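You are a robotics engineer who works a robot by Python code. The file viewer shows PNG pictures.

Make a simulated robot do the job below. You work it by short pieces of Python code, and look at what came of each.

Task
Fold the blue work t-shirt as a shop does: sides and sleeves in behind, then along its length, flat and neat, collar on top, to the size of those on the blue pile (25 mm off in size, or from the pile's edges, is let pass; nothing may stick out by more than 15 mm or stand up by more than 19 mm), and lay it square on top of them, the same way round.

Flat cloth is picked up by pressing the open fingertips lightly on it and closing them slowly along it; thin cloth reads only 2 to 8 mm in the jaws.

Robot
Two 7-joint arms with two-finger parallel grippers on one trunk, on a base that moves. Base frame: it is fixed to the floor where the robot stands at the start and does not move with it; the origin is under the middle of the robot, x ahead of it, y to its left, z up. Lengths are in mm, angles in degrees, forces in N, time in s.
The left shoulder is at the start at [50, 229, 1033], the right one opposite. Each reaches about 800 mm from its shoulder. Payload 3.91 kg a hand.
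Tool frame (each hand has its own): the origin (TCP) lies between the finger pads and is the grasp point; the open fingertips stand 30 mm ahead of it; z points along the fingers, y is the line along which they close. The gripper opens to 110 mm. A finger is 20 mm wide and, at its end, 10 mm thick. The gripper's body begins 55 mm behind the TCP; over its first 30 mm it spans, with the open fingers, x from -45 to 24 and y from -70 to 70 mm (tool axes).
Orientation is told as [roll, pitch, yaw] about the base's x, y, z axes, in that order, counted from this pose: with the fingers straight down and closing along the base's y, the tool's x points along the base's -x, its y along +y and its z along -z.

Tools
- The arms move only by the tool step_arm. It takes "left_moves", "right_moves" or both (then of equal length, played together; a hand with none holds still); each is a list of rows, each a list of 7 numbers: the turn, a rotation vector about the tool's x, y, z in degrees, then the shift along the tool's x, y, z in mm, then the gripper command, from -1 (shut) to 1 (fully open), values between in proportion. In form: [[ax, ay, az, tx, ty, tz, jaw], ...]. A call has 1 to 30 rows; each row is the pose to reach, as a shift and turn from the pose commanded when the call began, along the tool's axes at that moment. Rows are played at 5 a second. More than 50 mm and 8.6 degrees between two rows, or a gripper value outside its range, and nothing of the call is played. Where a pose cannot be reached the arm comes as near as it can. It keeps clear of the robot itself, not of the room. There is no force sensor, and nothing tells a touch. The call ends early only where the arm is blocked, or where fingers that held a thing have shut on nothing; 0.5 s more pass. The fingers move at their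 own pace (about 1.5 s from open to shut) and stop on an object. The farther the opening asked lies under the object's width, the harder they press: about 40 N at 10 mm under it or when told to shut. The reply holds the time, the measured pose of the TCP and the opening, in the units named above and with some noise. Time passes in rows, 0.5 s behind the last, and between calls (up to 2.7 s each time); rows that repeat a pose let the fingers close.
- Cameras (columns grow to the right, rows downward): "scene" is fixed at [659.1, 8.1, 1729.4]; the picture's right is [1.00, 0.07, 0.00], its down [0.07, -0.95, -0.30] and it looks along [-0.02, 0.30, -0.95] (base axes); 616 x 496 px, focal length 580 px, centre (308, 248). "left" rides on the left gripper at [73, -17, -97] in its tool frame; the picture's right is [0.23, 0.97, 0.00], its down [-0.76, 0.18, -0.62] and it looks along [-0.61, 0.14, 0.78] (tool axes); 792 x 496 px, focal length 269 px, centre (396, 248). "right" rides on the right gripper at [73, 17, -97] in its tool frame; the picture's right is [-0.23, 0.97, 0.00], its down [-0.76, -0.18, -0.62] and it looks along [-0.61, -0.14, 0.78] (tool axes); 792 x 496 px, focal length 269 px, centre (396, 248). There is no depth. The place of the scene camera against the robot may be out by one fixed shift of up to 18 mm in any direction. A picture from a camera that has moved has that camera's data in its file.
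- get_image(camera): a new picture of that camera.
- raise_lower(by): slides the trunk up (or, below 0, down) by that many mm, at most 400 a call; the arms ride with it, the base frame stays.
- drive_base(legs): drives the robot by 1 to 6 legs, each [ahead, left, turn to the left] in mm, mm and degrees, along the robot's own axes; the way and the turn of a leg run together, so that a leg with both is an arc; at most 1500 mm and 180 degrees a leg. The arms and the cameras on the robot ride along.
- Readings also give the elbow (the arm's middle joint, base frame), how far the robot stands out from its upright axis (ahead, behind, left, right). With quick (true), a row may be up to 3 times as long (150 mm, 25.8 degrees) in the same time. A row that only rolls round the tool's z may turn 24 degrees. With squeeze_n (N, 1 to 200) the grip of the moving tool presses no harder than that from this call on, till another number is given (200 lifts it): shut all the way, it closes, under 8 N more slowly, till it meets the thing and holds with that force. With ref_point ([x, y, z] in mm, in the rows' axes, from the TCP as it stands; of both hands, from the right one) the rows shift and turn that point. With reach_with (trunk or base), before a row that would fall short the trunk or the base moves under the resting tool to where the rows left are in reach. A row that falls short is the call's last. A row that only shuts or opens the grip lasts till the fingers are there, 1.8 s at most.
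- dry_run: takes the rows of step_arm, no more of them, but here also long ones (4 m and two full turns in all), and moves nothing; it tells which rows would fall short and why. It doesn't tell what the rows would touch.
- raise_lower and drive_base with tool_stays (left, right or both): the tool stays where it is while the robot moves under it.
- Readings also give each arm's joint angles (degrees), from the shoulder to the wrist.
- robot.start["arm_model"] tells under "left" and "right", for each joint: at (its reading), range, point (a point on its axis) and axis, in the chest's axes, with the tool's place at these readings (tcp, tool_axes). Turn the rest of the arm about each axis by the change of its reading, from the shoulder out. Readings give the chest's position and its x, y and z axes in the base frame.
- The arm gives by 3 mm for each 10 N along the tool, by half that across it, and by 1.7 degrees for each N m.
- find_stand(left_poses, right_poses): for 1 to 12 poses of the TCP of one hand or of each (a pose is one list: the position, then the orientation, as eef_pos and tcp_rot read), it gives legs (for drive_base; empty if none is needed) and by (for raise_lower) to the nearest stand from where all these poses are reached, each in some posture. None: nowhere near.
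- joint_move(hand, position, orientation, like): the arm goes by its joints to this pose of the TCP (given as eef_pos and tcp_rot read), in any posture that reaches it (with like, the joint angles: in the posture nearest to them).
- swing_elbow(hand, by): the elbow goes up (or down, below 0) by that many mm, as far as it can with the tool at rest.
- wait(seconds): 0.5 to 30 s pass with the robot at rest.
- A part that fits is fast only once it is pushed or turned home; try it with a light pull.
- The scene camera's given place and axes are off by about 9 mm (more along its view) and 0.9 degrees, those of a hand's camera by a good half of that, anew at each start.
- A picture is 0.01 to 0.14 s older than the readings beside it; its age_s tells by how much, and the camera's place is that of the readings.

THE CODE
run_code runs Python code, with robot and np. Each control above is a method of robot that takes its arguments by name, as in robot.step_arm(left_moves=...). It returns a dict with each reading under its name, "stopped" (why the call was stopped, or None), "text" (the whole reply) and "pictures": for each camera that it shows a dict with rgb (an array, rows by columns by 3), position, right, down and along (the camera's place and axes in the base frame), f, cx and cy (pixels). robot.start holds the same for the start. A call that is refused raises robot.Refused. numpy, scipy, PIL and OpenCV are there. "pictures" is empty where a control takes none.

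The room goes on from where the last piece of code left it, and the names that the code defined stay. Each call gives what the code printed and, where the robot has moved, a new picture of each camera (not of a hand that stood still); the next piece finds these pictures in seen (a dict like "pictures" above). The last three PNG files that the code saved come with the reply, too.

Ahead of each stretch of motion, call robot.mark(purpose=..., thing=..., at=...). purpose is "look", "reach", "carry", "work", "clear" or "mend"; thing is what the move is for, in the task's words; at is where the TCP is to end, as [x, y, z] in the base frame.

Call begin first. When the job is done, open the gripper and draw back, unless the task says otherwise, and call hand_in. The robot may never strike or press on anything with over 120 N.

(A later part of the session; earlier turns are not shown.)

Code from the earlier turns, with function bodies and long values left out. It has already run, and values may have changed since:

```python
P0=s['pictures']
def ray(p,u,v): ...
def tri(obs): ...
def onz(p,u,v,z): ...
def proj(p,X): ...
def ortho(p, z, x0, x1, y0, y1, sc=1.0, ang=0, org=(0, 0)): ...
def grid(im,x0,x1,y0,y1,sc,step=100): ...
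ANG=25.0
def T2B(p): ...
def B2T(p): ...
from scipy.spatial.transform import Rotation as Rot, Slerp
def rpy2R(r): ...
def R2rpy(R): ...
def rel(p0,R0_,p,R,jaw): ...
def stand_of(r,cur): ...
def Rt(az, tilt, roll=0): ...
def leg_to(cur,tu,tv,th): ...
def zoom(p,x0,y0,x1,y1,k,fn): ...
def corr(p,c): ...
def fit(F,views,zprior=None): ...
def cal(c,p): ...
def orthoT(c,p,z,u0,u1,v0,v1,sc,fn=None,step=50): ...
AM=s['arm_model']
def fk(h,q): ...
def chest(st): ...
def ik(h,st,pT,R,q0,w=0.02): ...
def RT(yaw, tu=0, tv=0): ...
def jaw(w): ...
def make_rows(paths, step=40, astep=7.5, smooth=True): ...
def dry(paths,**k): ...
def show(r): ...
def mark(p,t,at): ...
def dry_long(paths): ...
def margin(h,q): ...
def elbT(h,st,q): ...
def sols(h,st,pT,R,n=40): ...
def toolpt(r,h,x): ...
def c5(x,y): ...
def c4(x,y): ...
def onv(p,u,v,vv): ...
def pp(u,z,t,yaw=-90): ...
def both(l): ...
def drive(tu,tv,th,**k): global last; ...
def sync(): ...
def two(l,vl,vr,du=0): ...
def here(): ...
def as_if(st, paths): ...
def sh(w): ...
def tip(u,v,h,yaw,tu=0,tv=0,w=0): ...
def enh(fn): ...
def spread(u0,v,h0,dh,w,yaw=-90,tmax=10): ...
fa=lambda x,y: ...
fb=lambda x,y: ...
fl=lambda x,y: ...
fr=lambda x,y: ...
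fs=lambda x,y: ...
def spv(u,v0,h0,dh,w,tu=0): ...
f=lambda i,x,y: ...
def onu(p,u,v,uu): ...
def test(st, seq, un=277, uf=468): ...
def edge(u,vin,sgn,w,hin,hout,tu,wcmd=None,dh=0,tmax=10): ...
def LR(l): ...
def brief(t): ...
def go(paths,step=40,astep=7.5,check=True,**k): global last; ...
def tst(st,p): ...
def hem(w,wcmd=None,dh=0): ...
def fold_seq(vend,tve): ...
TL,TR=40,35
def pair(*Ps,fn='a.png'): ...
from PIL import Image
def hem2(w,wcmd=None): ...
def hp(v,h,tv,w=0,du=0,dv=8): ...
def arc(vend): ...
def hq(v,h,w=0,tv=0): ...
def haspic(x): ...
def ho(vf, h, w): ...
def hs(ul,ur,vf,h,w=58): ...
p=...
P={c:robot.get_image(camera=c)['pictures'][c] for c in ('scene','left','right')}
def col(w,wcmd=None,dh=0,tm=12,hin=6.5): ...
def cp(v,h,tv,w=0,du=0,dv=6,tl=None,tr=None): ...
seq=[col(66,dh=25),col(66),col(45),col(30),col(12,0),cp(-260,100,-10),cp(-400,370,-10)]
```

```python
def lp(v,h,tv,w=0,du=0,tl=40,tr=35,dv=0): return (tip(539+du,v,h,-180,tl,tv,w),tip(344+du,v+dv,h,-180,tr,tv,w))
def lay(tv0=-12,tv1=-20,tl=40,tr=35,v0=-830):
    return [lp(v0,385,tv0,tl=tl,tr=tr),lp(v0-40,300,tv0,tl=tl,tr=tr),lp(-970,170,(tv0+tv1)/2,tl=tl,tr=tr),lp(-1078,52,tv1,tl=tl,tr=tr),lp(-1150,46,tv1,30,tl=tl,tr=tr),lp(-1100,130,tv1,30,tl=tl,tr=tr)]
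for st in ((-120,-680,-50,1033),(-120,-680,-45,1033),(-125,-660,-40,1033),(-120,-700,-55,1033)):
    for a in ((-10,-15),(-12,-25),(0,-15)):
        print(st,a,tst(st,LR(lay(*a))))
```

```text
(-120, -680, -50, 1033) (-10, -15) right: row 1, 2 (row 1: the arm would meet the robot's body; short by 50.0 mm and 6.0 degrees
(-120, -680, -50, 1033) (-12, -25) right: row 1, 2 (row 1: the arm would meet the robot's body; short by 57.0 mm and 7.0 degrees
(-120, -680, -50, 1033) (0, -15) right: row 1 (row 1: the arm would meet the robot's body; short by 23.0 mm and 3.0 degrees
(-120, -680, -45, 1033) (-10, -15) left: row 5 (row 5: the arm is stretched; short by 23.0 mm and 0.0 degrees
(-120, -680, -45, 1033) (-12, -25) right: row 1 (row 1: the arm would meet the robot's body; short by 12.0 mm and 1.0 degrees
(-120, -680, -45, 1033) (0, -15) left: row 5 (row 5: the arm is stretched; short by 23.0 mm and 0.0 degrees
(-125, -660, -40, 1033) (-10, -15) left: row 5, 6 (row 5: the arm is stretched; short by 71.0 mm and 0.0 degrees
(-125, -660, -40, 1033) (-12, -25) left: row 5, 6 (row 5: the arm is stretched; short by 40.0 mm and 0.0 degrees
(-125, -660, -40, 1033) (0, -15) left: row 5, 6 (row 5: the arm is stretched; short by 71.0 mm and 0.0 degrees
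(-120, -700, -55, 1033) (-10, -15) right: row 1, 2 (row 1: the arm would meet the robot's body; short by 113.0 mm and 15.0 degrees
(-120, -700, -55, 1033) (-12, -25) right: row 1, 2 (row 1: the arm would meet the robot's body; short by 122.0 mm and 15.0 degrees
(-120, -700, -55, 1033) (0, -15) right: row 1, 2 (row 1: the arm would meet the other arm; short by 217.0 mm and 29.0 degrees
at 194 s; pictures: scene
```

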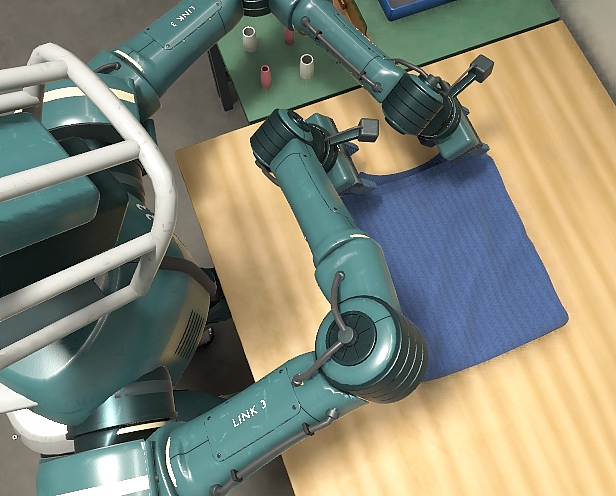

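```python
def col(w,wcmd=None,dh=0,tm=13,hin=6.5): 
    return edge(490,-241,+1,w,hin,-3.2,TL,wcmd,dh,tmax=tm),edge(294,-235,+1,w,hin,-4.0,TR,wcmd,dh,tmax=tm)
mark('reach','blue work t-shirt: collar end of the packet',col(66)[0][0])
r=go(LR([col(66,dh=28),col(66,dh=10),col(66)]),step=22)
P={c:robot.get_image(camera=c)['pictures'][c] for c in ('left','right')}
zoom(P['left'],270,120,560,320,3,'/tmp/b.png')
zoom(P['right'],260,100,540,320,3,'/tmp/a.png')
```

```text
left T [ 471.2 -204.3  835.7] err [0.4 0.2 1.7] rot [8.9, 40.0, -151.8] w 66.0 q [81.6, 41.9, -88.6, 100.3, 46.2, -67.2, -103.0] elb [220.2  89.8 998. ]
right T [ 277.  -198.4  835.5] err [ 0.2 -0.3  1. ] rot [9.0, 34.8, -152.1] w 65.8 q [110.3, -18.6, -112.4, 92.5, -105.3, 75.4, 105.7] elb [ 160.8 -441.9 1126.1]
t 195.7 stopped None base [-138.6 -277.2   15.5] chest [-138.8 -275.8 1033.1] [620.0, 300.0, 480.0, 300.0]
at 197 s; pictures: scene, right, left, b.png, a.png
```

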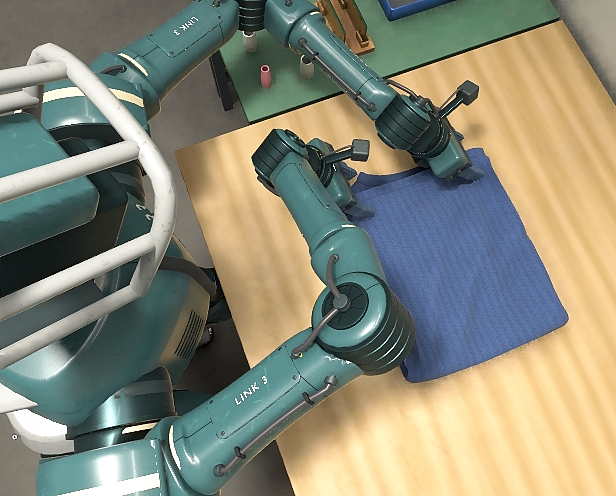

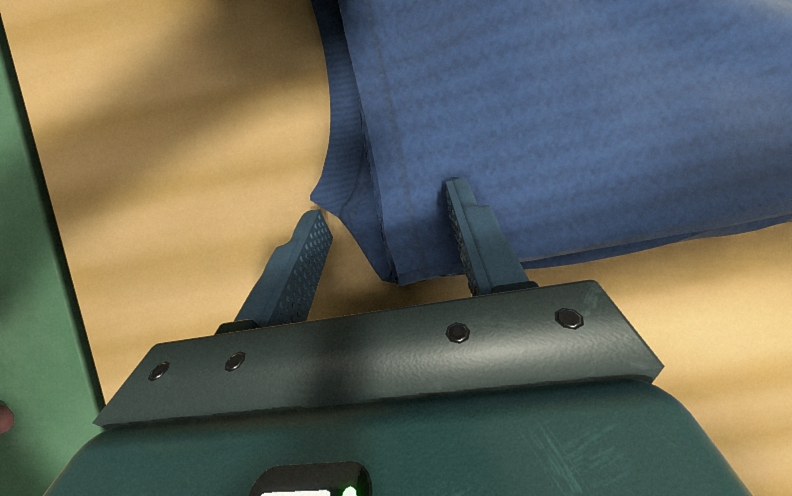

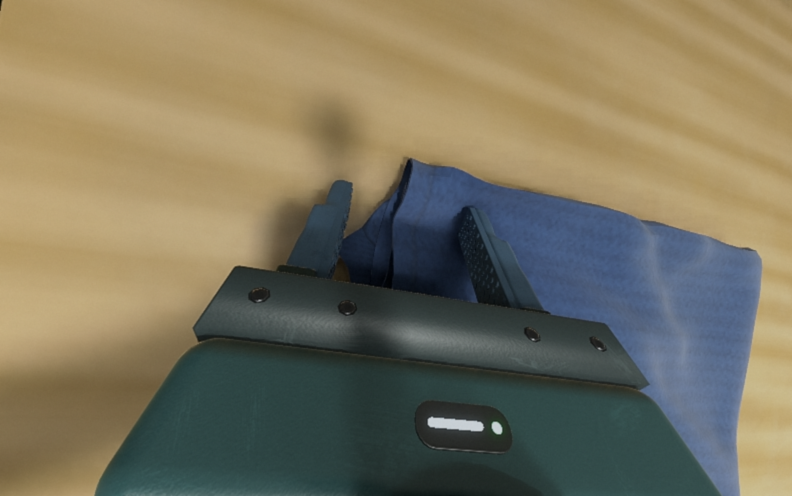

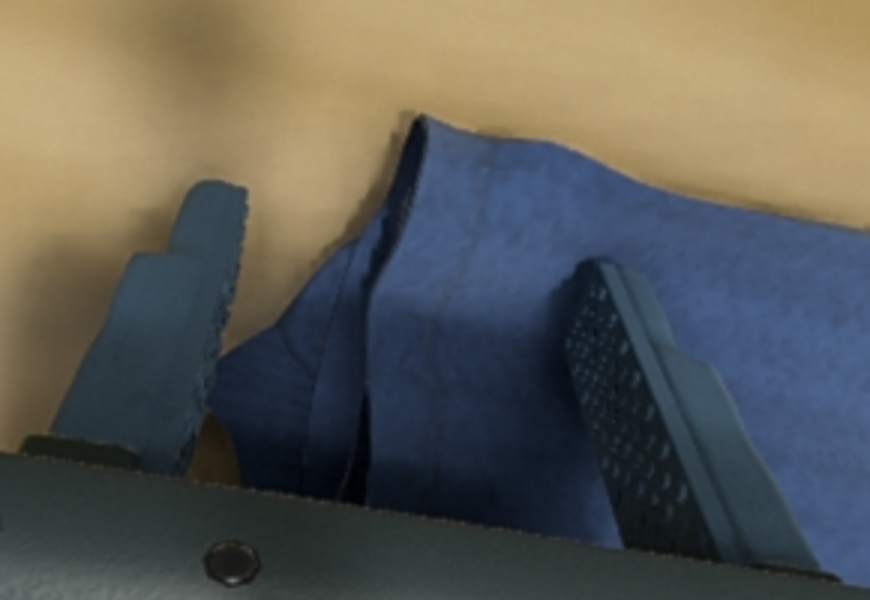

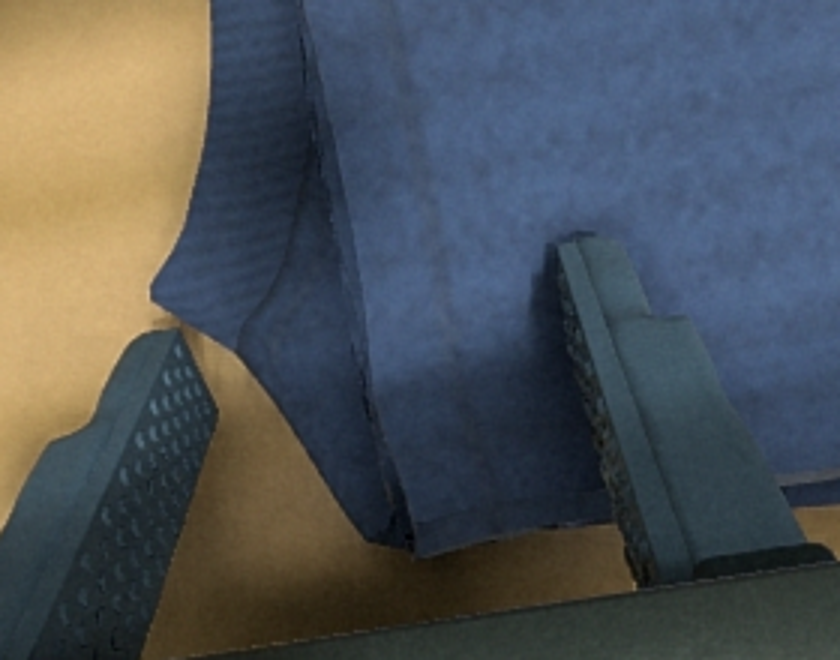

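```python
mark('work','blue work t-shirt: pinch all layers at the collar end',col(12,0)[0][0])
def col2(w,wcmd=None): return col(w,wcmd,dh=-0.3,tm=15)[0],col(w,wcmd,dh=-0.7,tm=14)[1]
r=go(LR([col2(w) for w in (61,56,51,46,41,36)]))
P={c:robot.get_image(camera=c)['pictures'][c] for c in ('left','right')}
zoom(P['left'],270,120,560,320,3,'/tmp/b.png')
zoom(P['right'],260,100,540,320,3,'/tmp/a.png')
```

```text
left T [ 470.1 -215.8  835. ] err [-0.7  1.4  1.7] rot [14.9, 39.9, -149.4] w 35.8 q [80.1, 42.3, -87.4, 100.6, 46.1, -63.0, -102.0] elb [218.6  91.5 992.1]
right T [ 276.4 -209.9  835.3] err [-0.5  0.7  2. ] rot [15.0, 34.8, -150.4] w 34.2 q [108.0, -18.8, -111.5, 91.6, -106.1, 82.0, 103.7] elb [ 163.5 -440.9 1115.1]
t 199.1 stopped None base [-138.6 -277.1   15.5] chest [-138.9 -275.5 1033.2] [620.0, 300.0, 480.0, 300.0]
at 199 s; pictures: scene, right, left, b.png, a.png
```

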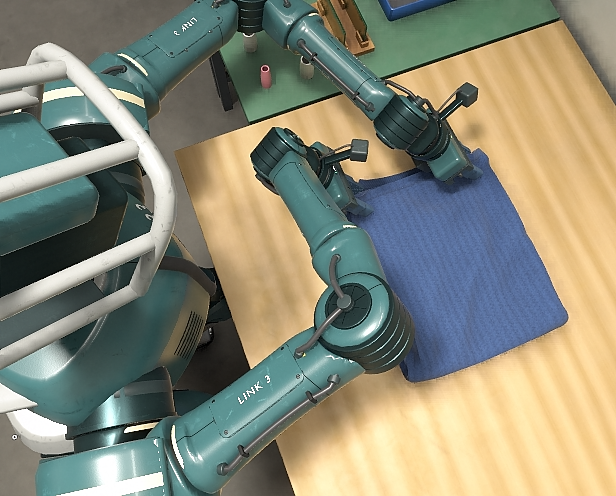

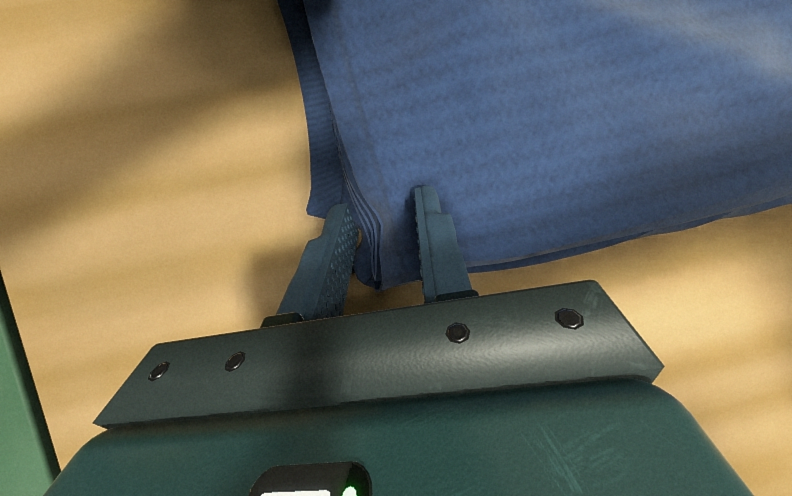

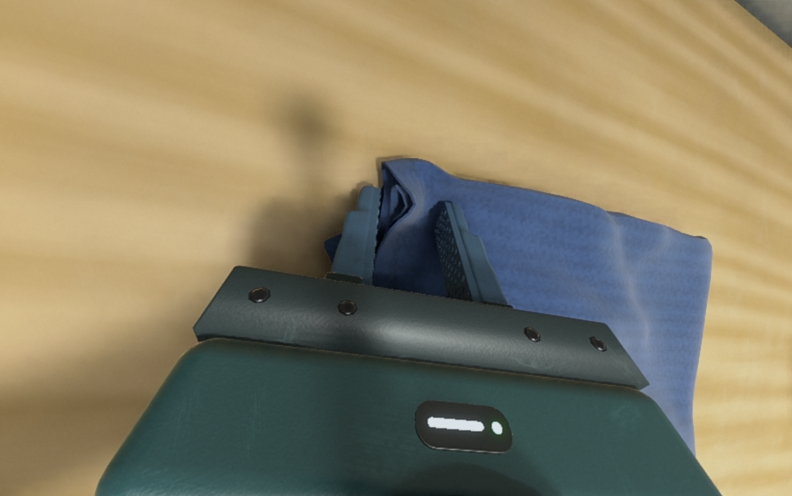

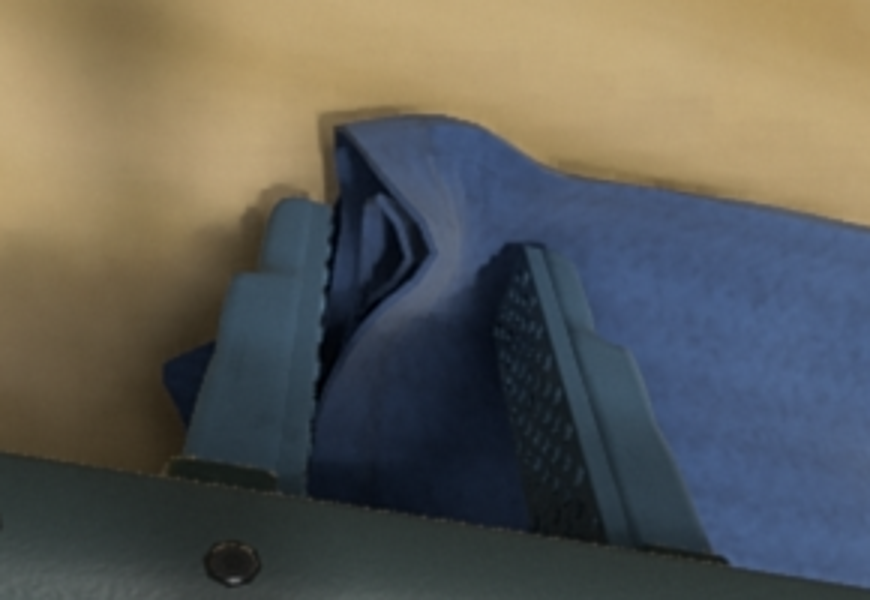

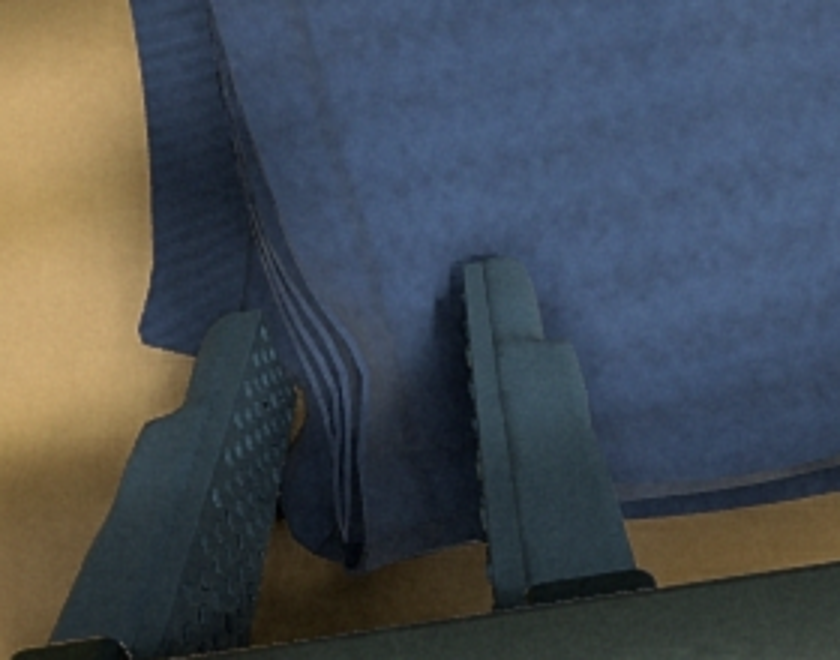

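```python
r=go(LR([col2(w) for w in (31,26,21)]+[col2(15,0),col2(12,0)]))
P={c:robot.get_image(camera=c)['pictures'][c] for c in ('left','right')}
zoom(P['left'],270,120,560,320,3,'/tmp/b.png')
zoom(P['right'],260,100,540,320,3,'/tmp/a.png')
```

```text
left T [ 469.9 -227.6  838.3] err [-1.   0.2  5.3] rot [18.2, 39.9, -148.2] w 6.0 q [79.5, 41.7, -86.5, 100.2, 46.2, -61.0, -101.5] elb [219.7  88.9 989.9]
right T [ 277.2 -222.7  837.6] err [ 0.2 -0.5  4.4] rot [16.4, 35.3, -149.9] w 7.6 q [108.6, -17.4, -112.0, 93.5, -106.4, 82.6, 104.0] elb [ 164.5 -448.1 1119. ]
t 200.8 stopped None base [-138.6 -277.2   15.5] chest [-139.7 -275.8 1033.3] [620.0, 300.0, 480.0, 300.0]
at 201 s; pictures: scene, right, left, b.png, a.png
```

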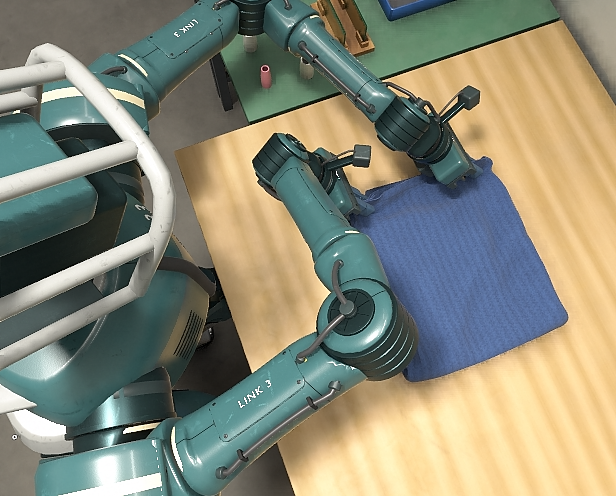

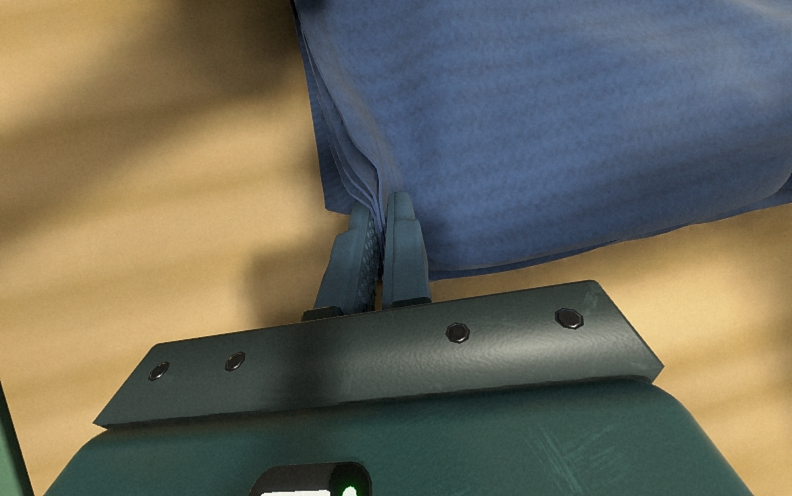

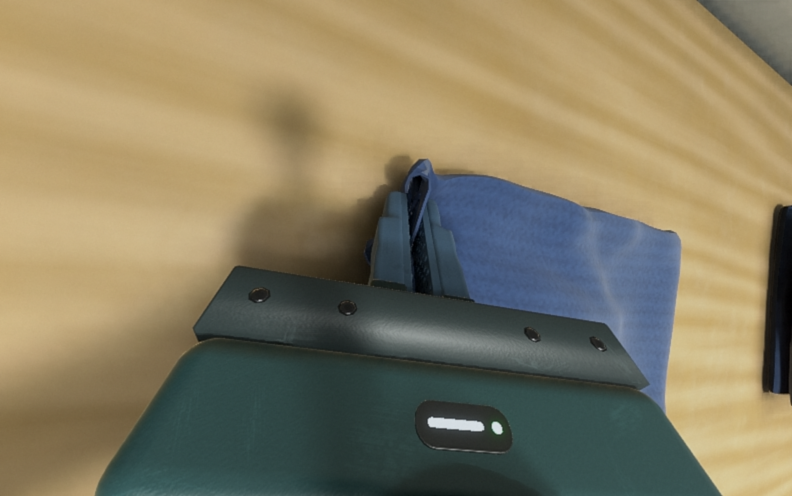

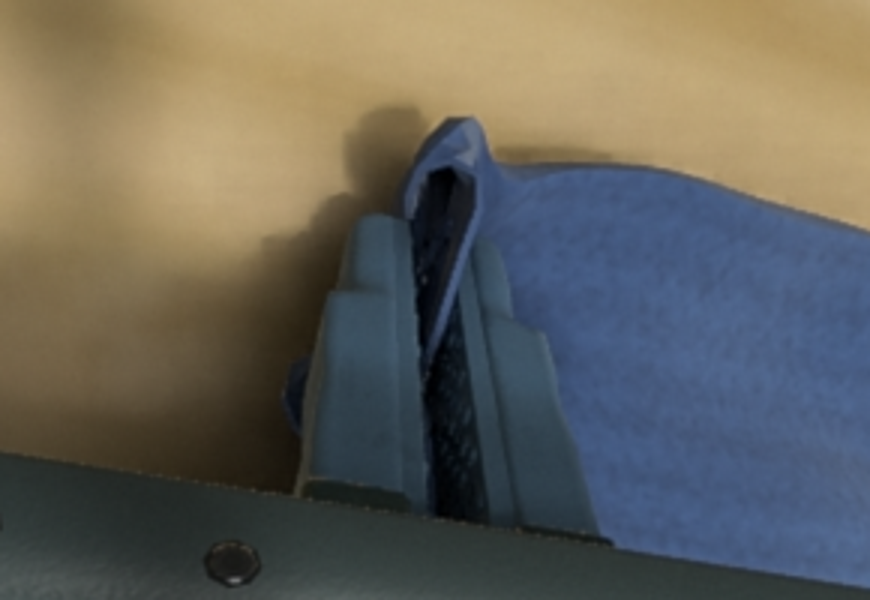

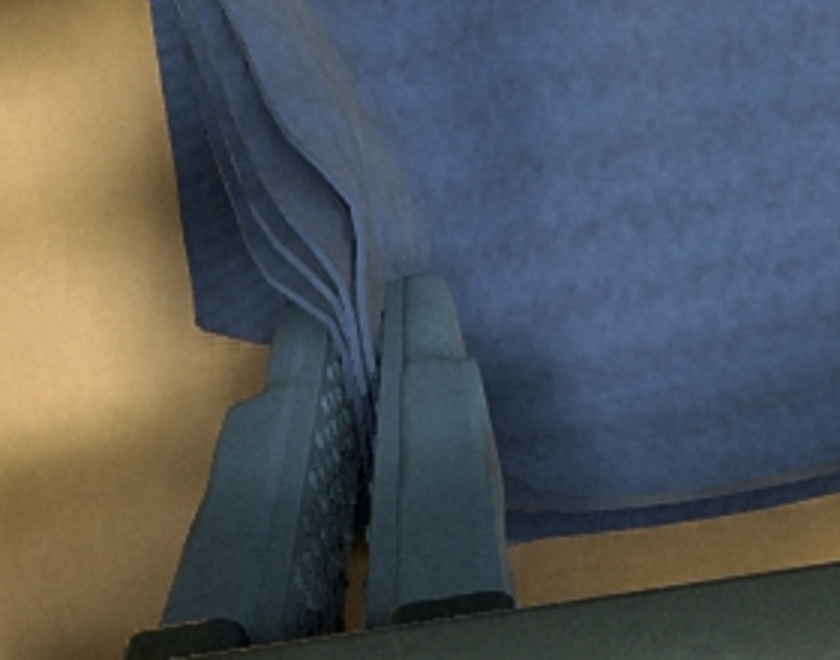

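```python
def cp(v,h,tv,w=0,du=0,dv=6,tl=None,tr=None): return (tip(490+du,v,h,-180,tl or TL,tv,w),tip(294+du,v+dv,h,-180,tr or TR,tv,w))
mark('carry','blue work t-shirt: turn the packet over onto the blue pile',cp(-255,90,-10)[0][0])
r=go(LR([cp(-238,25,-13),cp(-255,90,-10)]),step=20)
P={c:robot.get_image(camera=c)['pictures'][c] for c in ('left','right','scene')}
zoom(P['left'],270,120,560,320,3,'/tmp/b.png')
zoom(P['right'],240,60,540,320,3,'/tmp/a.png')
zoom(P['scene'],320,110,540,260,4,'/tmp/c.png')
```

```text
left T [ 470.1 -249.9  916.2] err [-0.7  0.3  0.4] rot [12.1, 39.7, -150.4] w 5.2 q [89.8, 35.6, -85.0, 97.8, 54.8, -73.5, -104.0] elb [ 237.6   58.5 1033.9]
right T [ 277.4 -244.2  918. ] err [ 0.5 -0.1  0.7] rot [11.4, 34.9, -151.5] w 7.2 q [115.9, -7.3, -103.0, 100.4, -101.2, 84.1, 98.8] elb [ 153.9 -499.5 1162. ]
t 202.4 stopped None base [-138.6 -277.2   15.5] chest [-138.4 -275.8 1032.9] [620.0, 300.0, 450.0, 300.0]
at 203 s; pictures: scene, right, left, b.png, a.png, c.png
```

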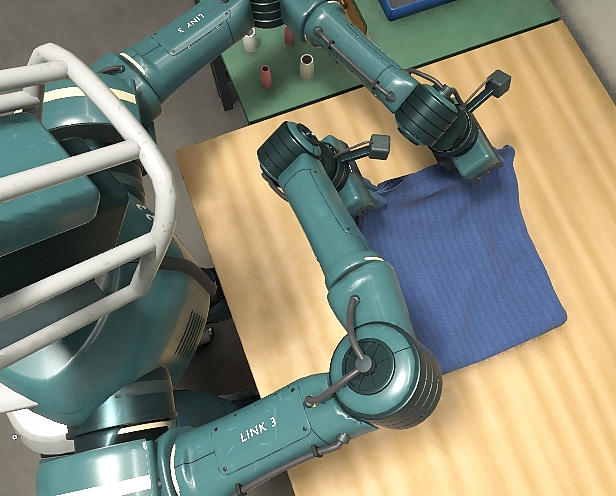

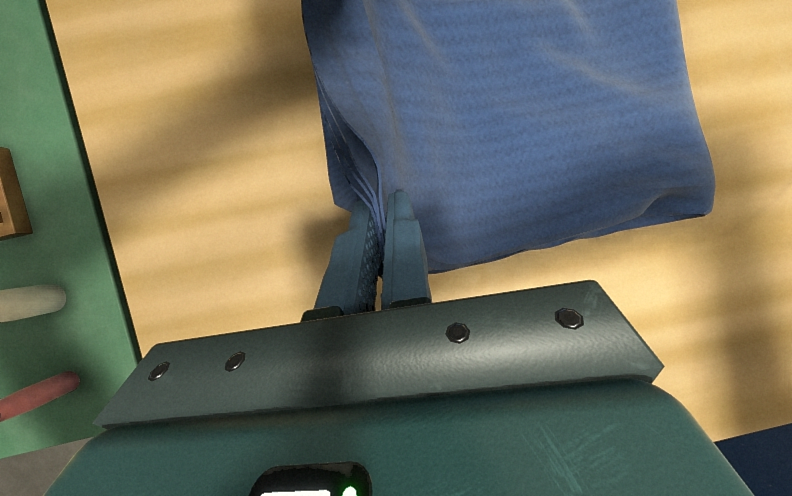

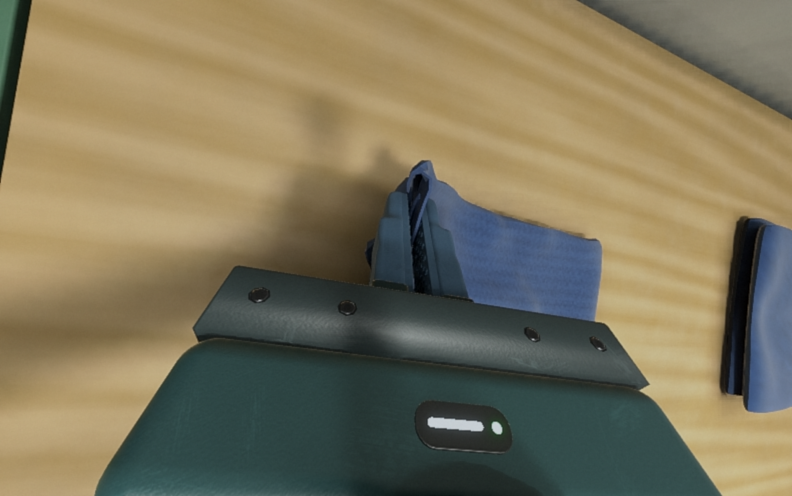

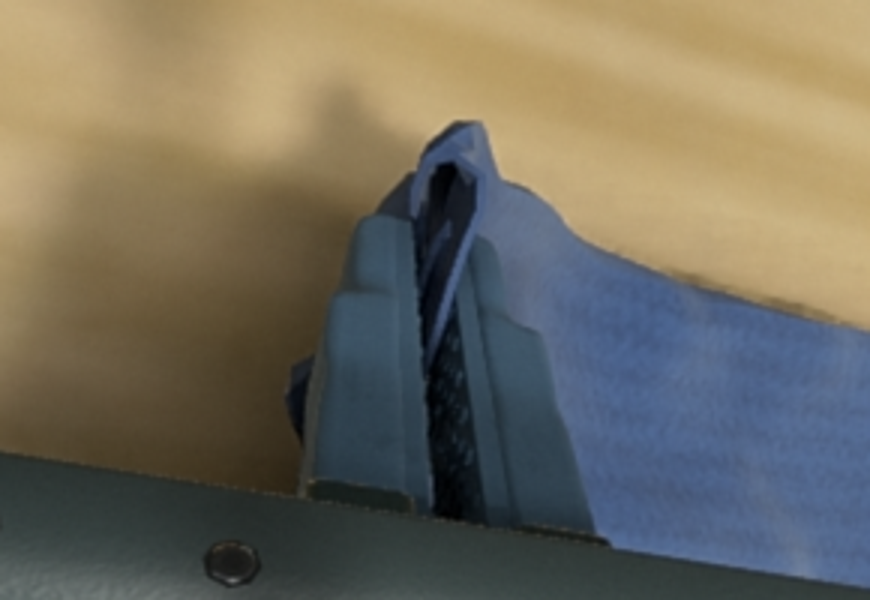

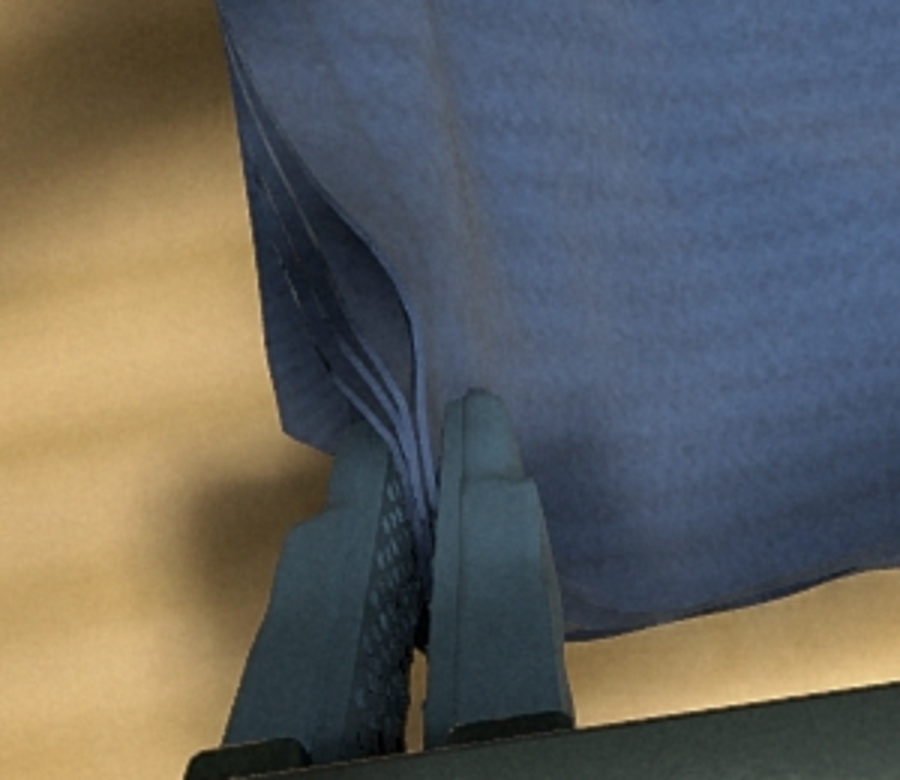

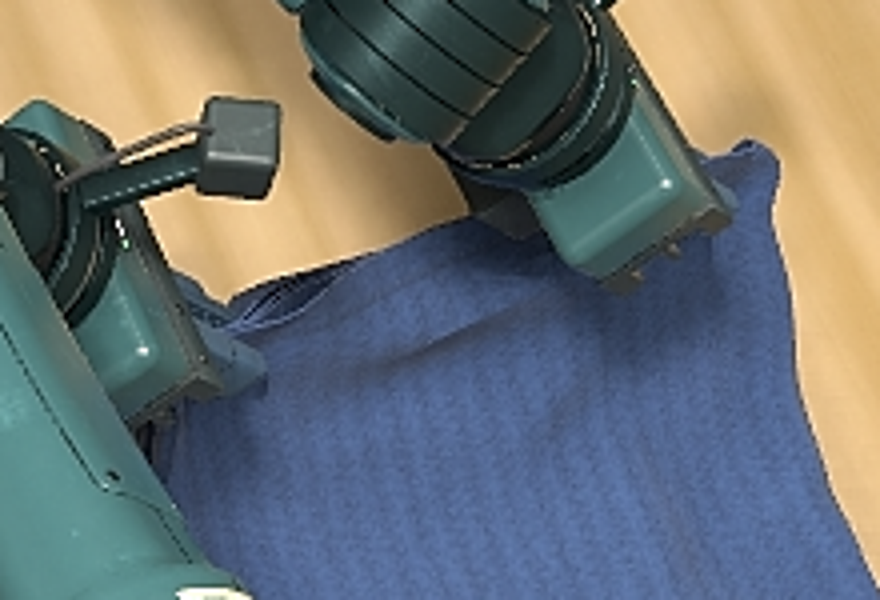

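```python
up=[cp(-300,185,-7),cp(-360,270,-5),cp(-410,350,-3,dv=4)]
print(tst(None,LR(up)))
for st in ((-139,-270,-25,1033),(-139,-260,-36,1033),(-139,-250,-46,1033),(-139,-235,-46,1033),(-139,-220,-46,1033)):
    print(st,tst(st,LR([up[-1]])))
print(tst((-122,-668,-46,1033),LR([lp(-815,345,-3,du=-32),lp(-830,303,-4),lp(-860,278,-6),lp(-960,178,-14),lp(-1040,98,-20),lp(-1078,55,-22),lp(-1150,46,-25,30),lp(-1100,130,-22,30)])))
```

```text
every row is in reach
(-139, -270, -25, 1033) every row is in reach
(-139, -260, -36, 1033) every row is in reach
(-139, -250, -46, 1033) every row is in reach
(-139, -235, -46, 1033) every row is in reach
(-139, -220, -46, 1033) every row is in reach
every row is in reach
at 203 s; pictures: scene
```

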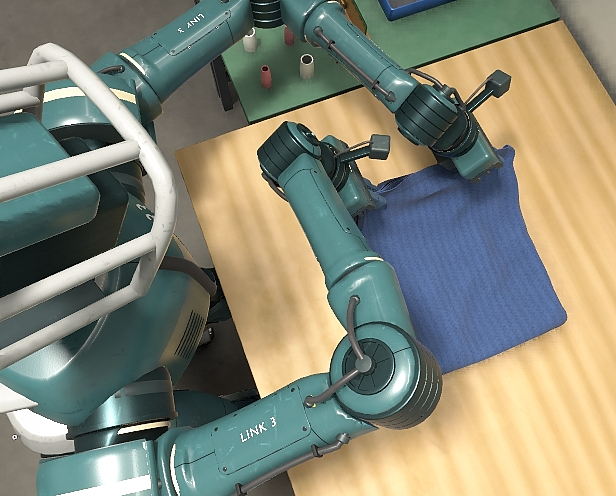

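```python
up=[cp(-300,185,-7),cp(-360,270,-5,dv=4),cp(-410,350,-3,dv=0)]
print(tst((-139,-276,-46,1033),LR([up[-1]])))
mark('carry','blue work t-shirt: turn the packet over onto the blue pile',up[-1][0][0])
r=go(LR(up),step=25)
P={c:robot.get_image(camera=c)['pictures'][c] for c in ('left','right','scene')}
zoom(P['left'],270,120,560,320,3,'/tmp/b.png')
zoom(P['right'],240,0,540,320,3,'/tmp/a.png')
```

```text
every row is in reach
left T [ 470.9 -408.7 1176.2] err [ 0.2 -0.1  0.1] rot [3.7, 40.2, -153.7] w 5.2 q [118.4, -11.8, -75.5, 31.2, 67.1, -90.9, -129.8] elb [ 192.8 -184.3 1179.9]
right T [ 276.7 -409.  1178.5] err [-0.1 -0.4  0.8] rot [3.4, 35.1, -153.9] w 7.2 q [132.6, 25.7, -83.3, 96.6, -81.2, 96.3, 63.1] elb [  58.9 -660.4 1229.1]
t 205.8 stopped None base [-138.7 -277.1   15.5] chest [-138.3 -275.8 1032.8] [650.0, 300.0, 300.0, 410.0]
at 207 s; pictures: scene, right, left, b.png, a.png
```

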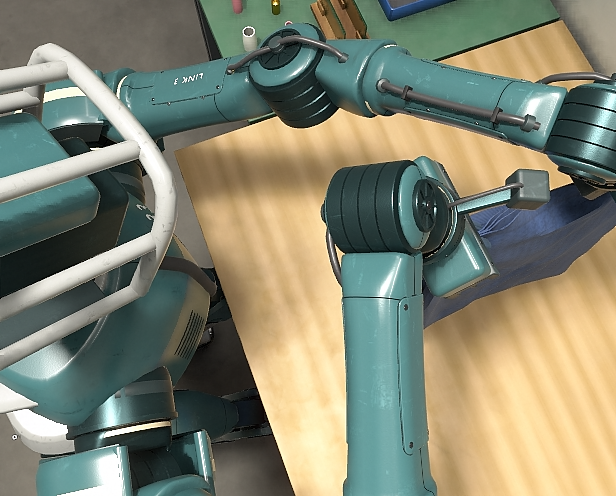

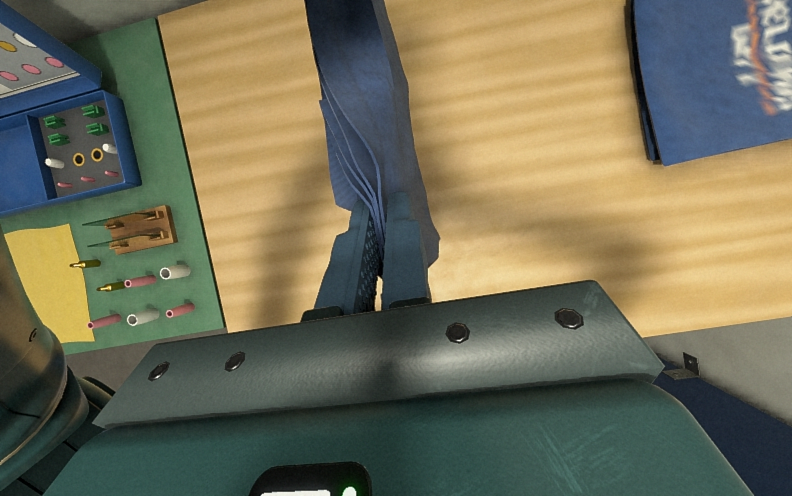

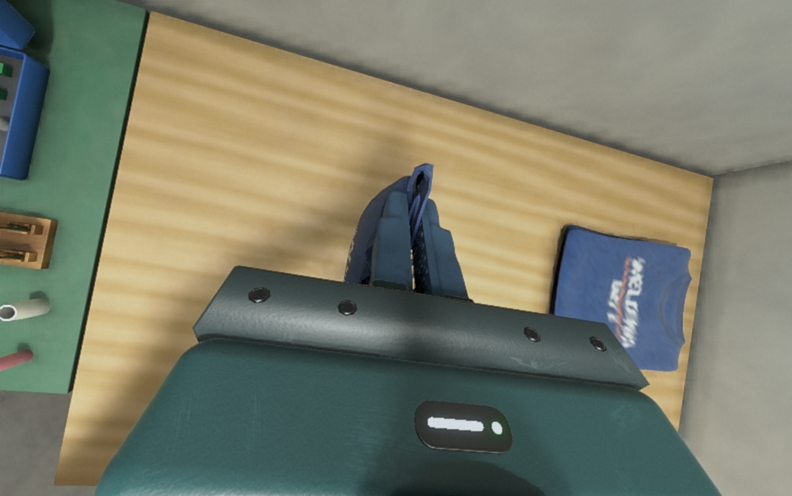

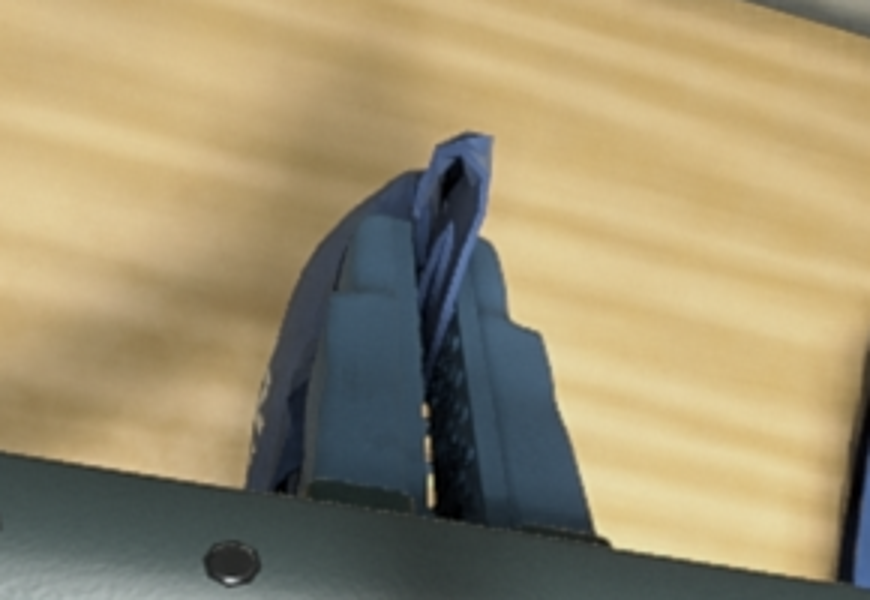

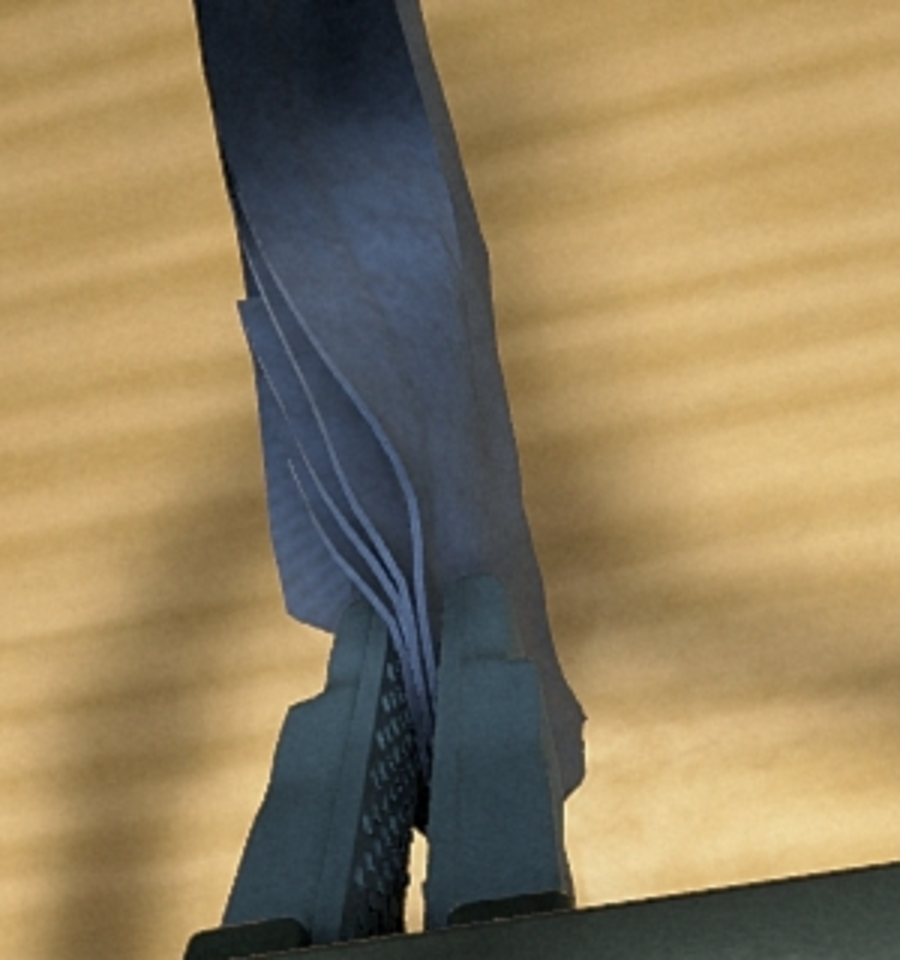

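```python
mark('carry','blue work t-shirt: to the blue pile',cp(-410,350,-3)[0][0])
r=drive(-137,-280,-46,tool_stays='both'); sync()
print(r['text'][:300]); print(here())
```

```text
t: 212.6
left_eef_pos: [995.5, 284.0, 1176.0]
left_tcp_rot: [3.7, 39.9, -153.6]
left_width: 5.2
left_joint angles: [117.4, 18.5, -79.1, 64.3, 67.6, -102.2, -115.0]
left_elbow: [711.8, 442.0, 1174.9]
right_eef_pos: [819.7, 200.2, 1177.3]
right_tcp_rot: [3.3, 35.3, -153.6]
right_width: 7.2
right_joint angles: [129.5, 8.2, -80.1, 83.6, -82.1, 88.9, 53.7]
right_elbow: [668.9, -119.1, 1233.0]
trunk travel left (down, up): [-254.0, 249.0]
robot x, y, heading: [387.4, 141.3, -1.8]
stands out: [630.0, 300.0, 380.0, 310.0]
chest position: [389.1, 142.4, 1033.7]
chest axes: [[0.9996, -0.0273, -0.0001], [0.0273, 0.9996, 0.0], [0.0001, 0.0, 1.0]]
stopped in leg 1: the robot was blocked (the scanner: something stands in the base's way); the commanded pose is now the measured one
left T [ 472. -405. 1176.] err [ 1.3  3.5 -0.1] rot [3.7, 39.9, -153.6] w 5.2 q [117.4, 18.5, -79.1, 64.3, 67.6, -102.2, -115.0] elb [ 281.7 -142.  1174.9]
right T [ 277.3 -406.7 1177.3] err [ 0.5  1.8 -0.4] rot [3.3, 35.3, -153.6] w 7.2 q [129.5, 8.2, -80.1, 83.6, -82.1, 88.9, 53.7] elb [   5.7 -632.4 1233. ]
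t 212.6 stopped stopped in leg 1: the robot was blocked (the scanner: something stands in the base's way); the commanded pose is now the measured one base [-139.4 -277.4   -1.8] chest [-137.4 -277.1 1033.7] [630.0, 300.0, 380.0, 310.0]
t: 212.6
left_eef_pos: [995.5, 284.0, 1176.0]
left_tcp_rot: [3.7, 39.9, -153.6]
left_width: 5.2
left_joint angles: [117.4, 18.5, -79.1, 64.3, 67.6, -102.2, -115.0]
left_elbow: [711.8, 442.0, 1174.9]
right_eef_pos: [819.7, 200.2, 1177.3]
right_tcp_rot: [3.3, 35.3, -153.6]
right_width: 7.2
right_joint
(np.float64(-137.38024415429547), np.float64(-277.1029926148511), -26.8, np.float64(1033.7))
at 213 s; pictures: scene, left
```

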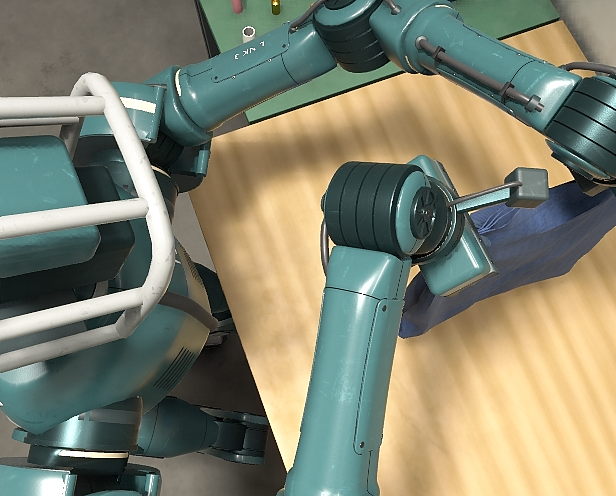

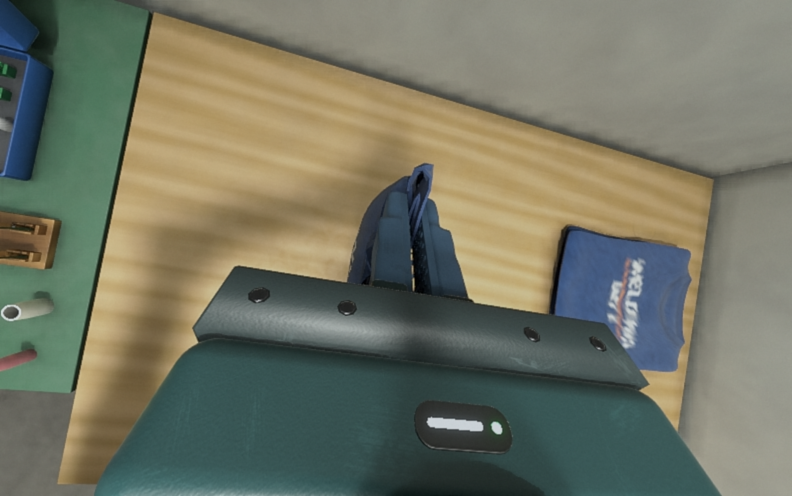

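```python
P={c:robot.get_image(camera=c)['pictures'][c] for c in ('left','right','scene')}
zoom(P['scene'],60,120,330,496,3,'/tmp/a.png'); 
im=np.array(Image.open('/tmp/a.png')).astype(float); Image.fromarray((255*(im/255)**0.6).astype('uint8')).save('/tmp/a.png')
for nm,pp in (('b',P0['right']),('c',P0['left'])):
    Image.fromarray((255*(pp['rgb']/255)**0.7).astype('uint8')).resize((1188,744)).save(f'/tmp/{nm}.png')
print(robot.start['text'][:3000])
```

```text
t: 0.0
left_eef_pos: [340.5, 235.0, 1099.6]
left_tcp_rot: [0.3, 0.1, -0.3]
left_width: 110.0
left_joint angles: [-12.3, 137.1, 42.3, 108.8, 140.4, -92.8, 43.1]
left_elbow: [115.1, 429.9, 1261.0]
right_eef_pos: [453.7, -55.2, 1143.3]
right_tcp_rot: [0.2, 0.1, 0.0]
right_width: 110.0
right_joint angles: [142.9, 9.4, -119.6, 66.4, -36.3, 98.4, -133.2]
right_elbow: [244.1, -261.9, 1273.9]
trunk travel left (down, up): [-253.0, 250.0]
robot x, y, heading: [2.3, 0.1, -0.2]
stands out: [500.0, 300.0, 510.0, 340.0]
chest position: [-0.1, 0.0, 1033.1]
chest axes: [[1.0, 0.0, 0.0], [0.0, 1.0, 0.0], [0.0, 0.0, 1.0]]
at 213 s; pictures: a.png, b.png, c.png
```

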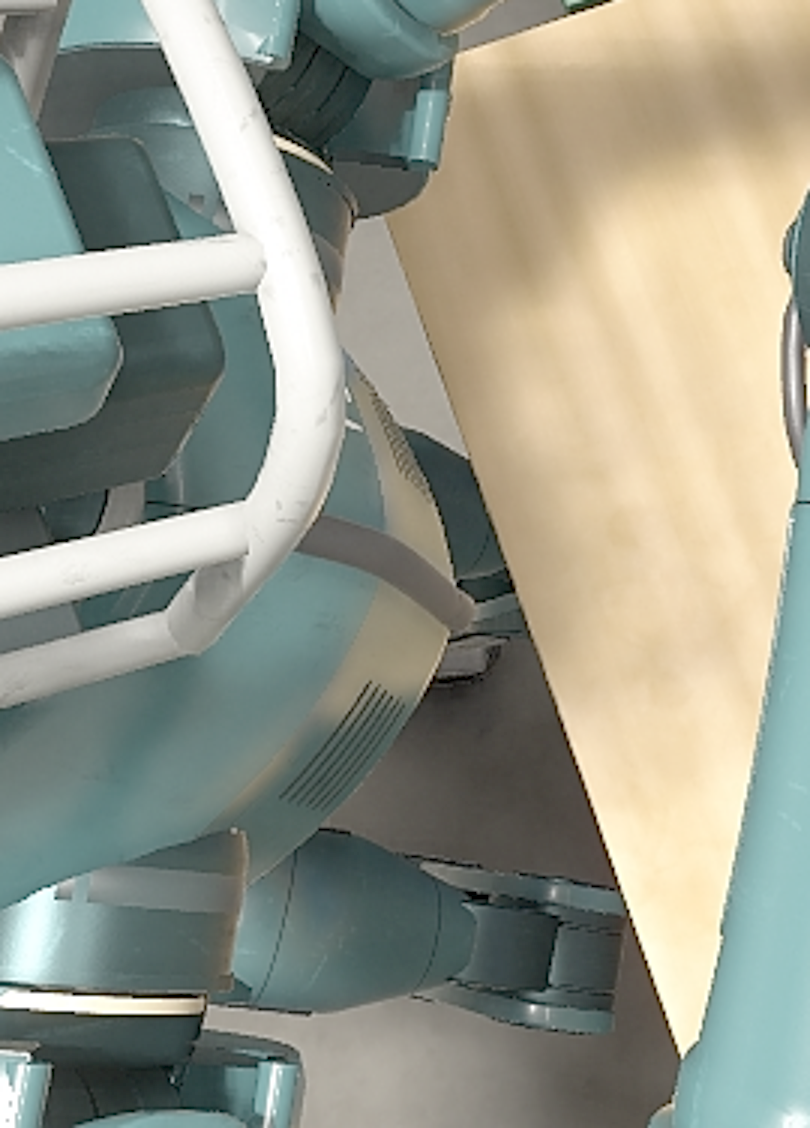

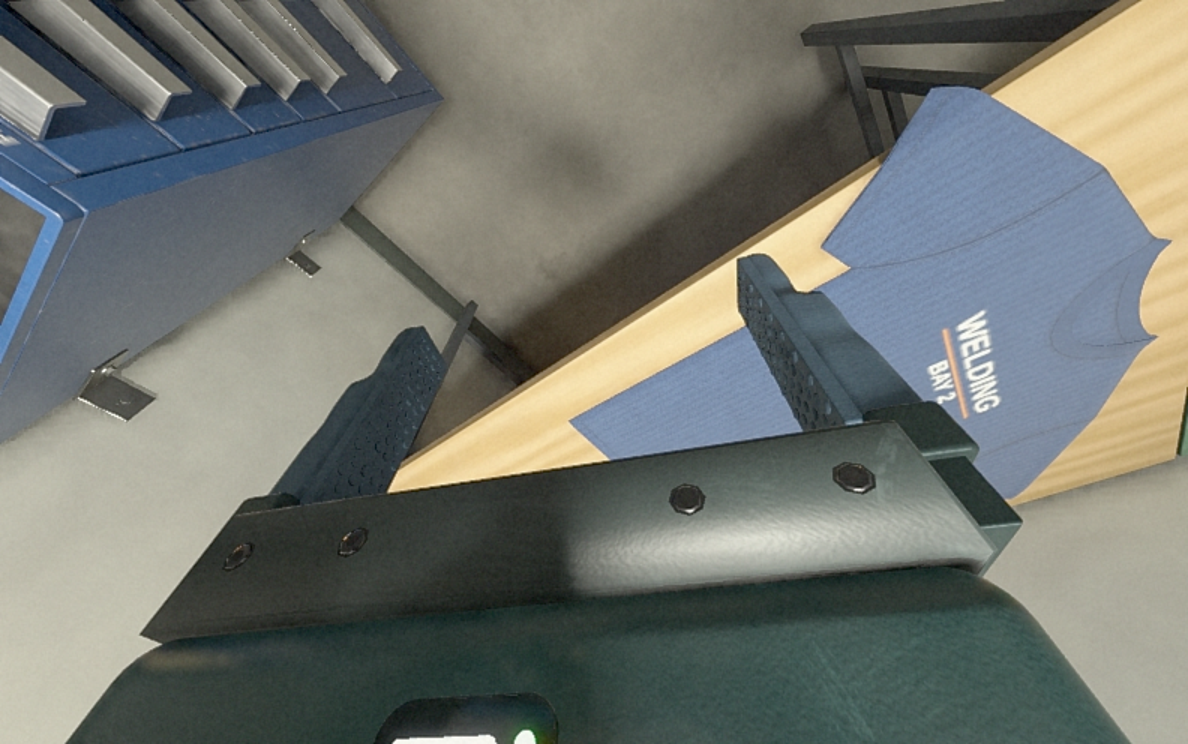

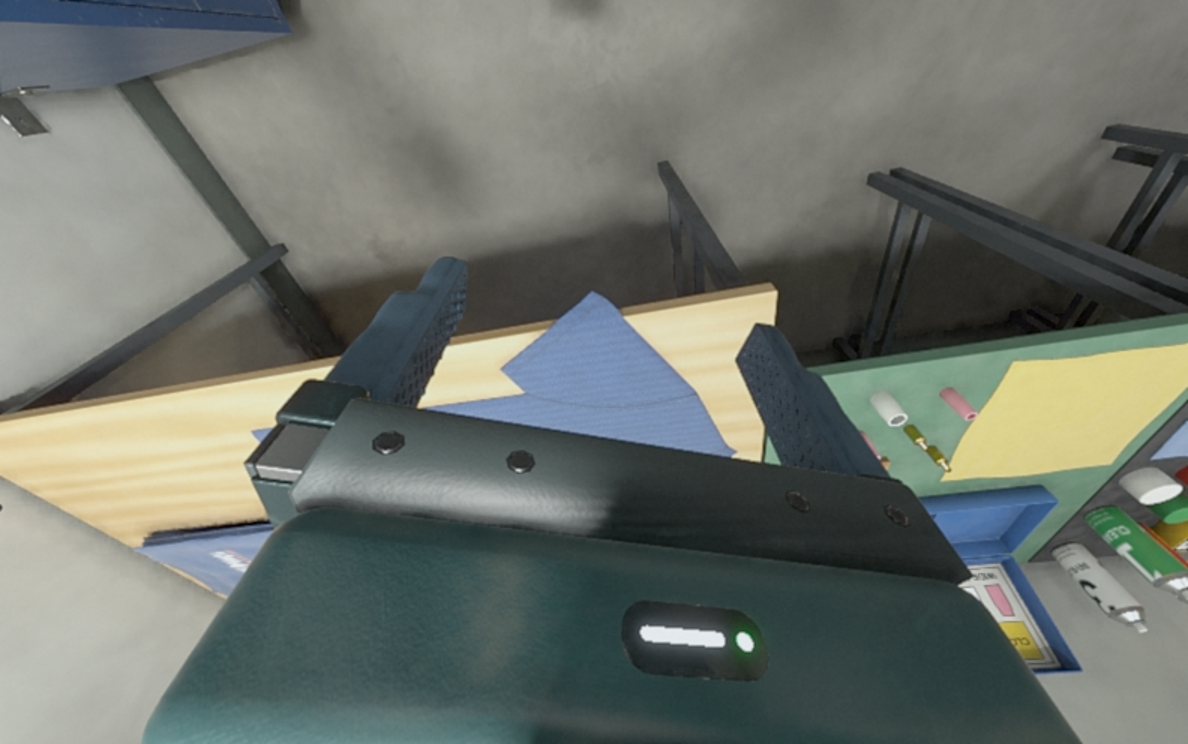

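```python
import cv2
L=[]
for k in ['P%d'%i for i in range(1,28)]:
    v=globals().get(k)
    if not v: continue
    for c in ('left','right'):
        if c in v:
            p=v[c];al=Rot.from_euler('z',-ANG,degrees=True).as_matrix()@np.array(p['along'])
            if al[0]<-0.25 and not any(np.allclose(p['position'],q[2]['position'],atol=3) for q in L): L.append((k,c,p))
print([(k,c) for k,c,p in L])
ims=[]
for k,c,p in L[:16]:
    im=cv2.resize((255*(p['rgb']/255)**0.7).astype('uint8'),(396,248));cv2.putText(im,k+c,(5,20),0,0.6,(255,0,0),2);ims.append(im)
while len(ims)%4: ims.append(np.zeros((248,396,3),'uint8'))
Image.fromarray(np.vstack([np.hstack(ims[i:i+4]) for i in range(0,len(ims),4)])).save('/tmp/a.png')
```

```text
[('P9', 'right'), ('P19', 'left'), ('P20', 'left'), ('P21', 'left'), ('P23', 'left'), ('P24', 'left'), ('P25', 'left'), ('P26', 'left')]
at 213 s; pictures: a.png
```

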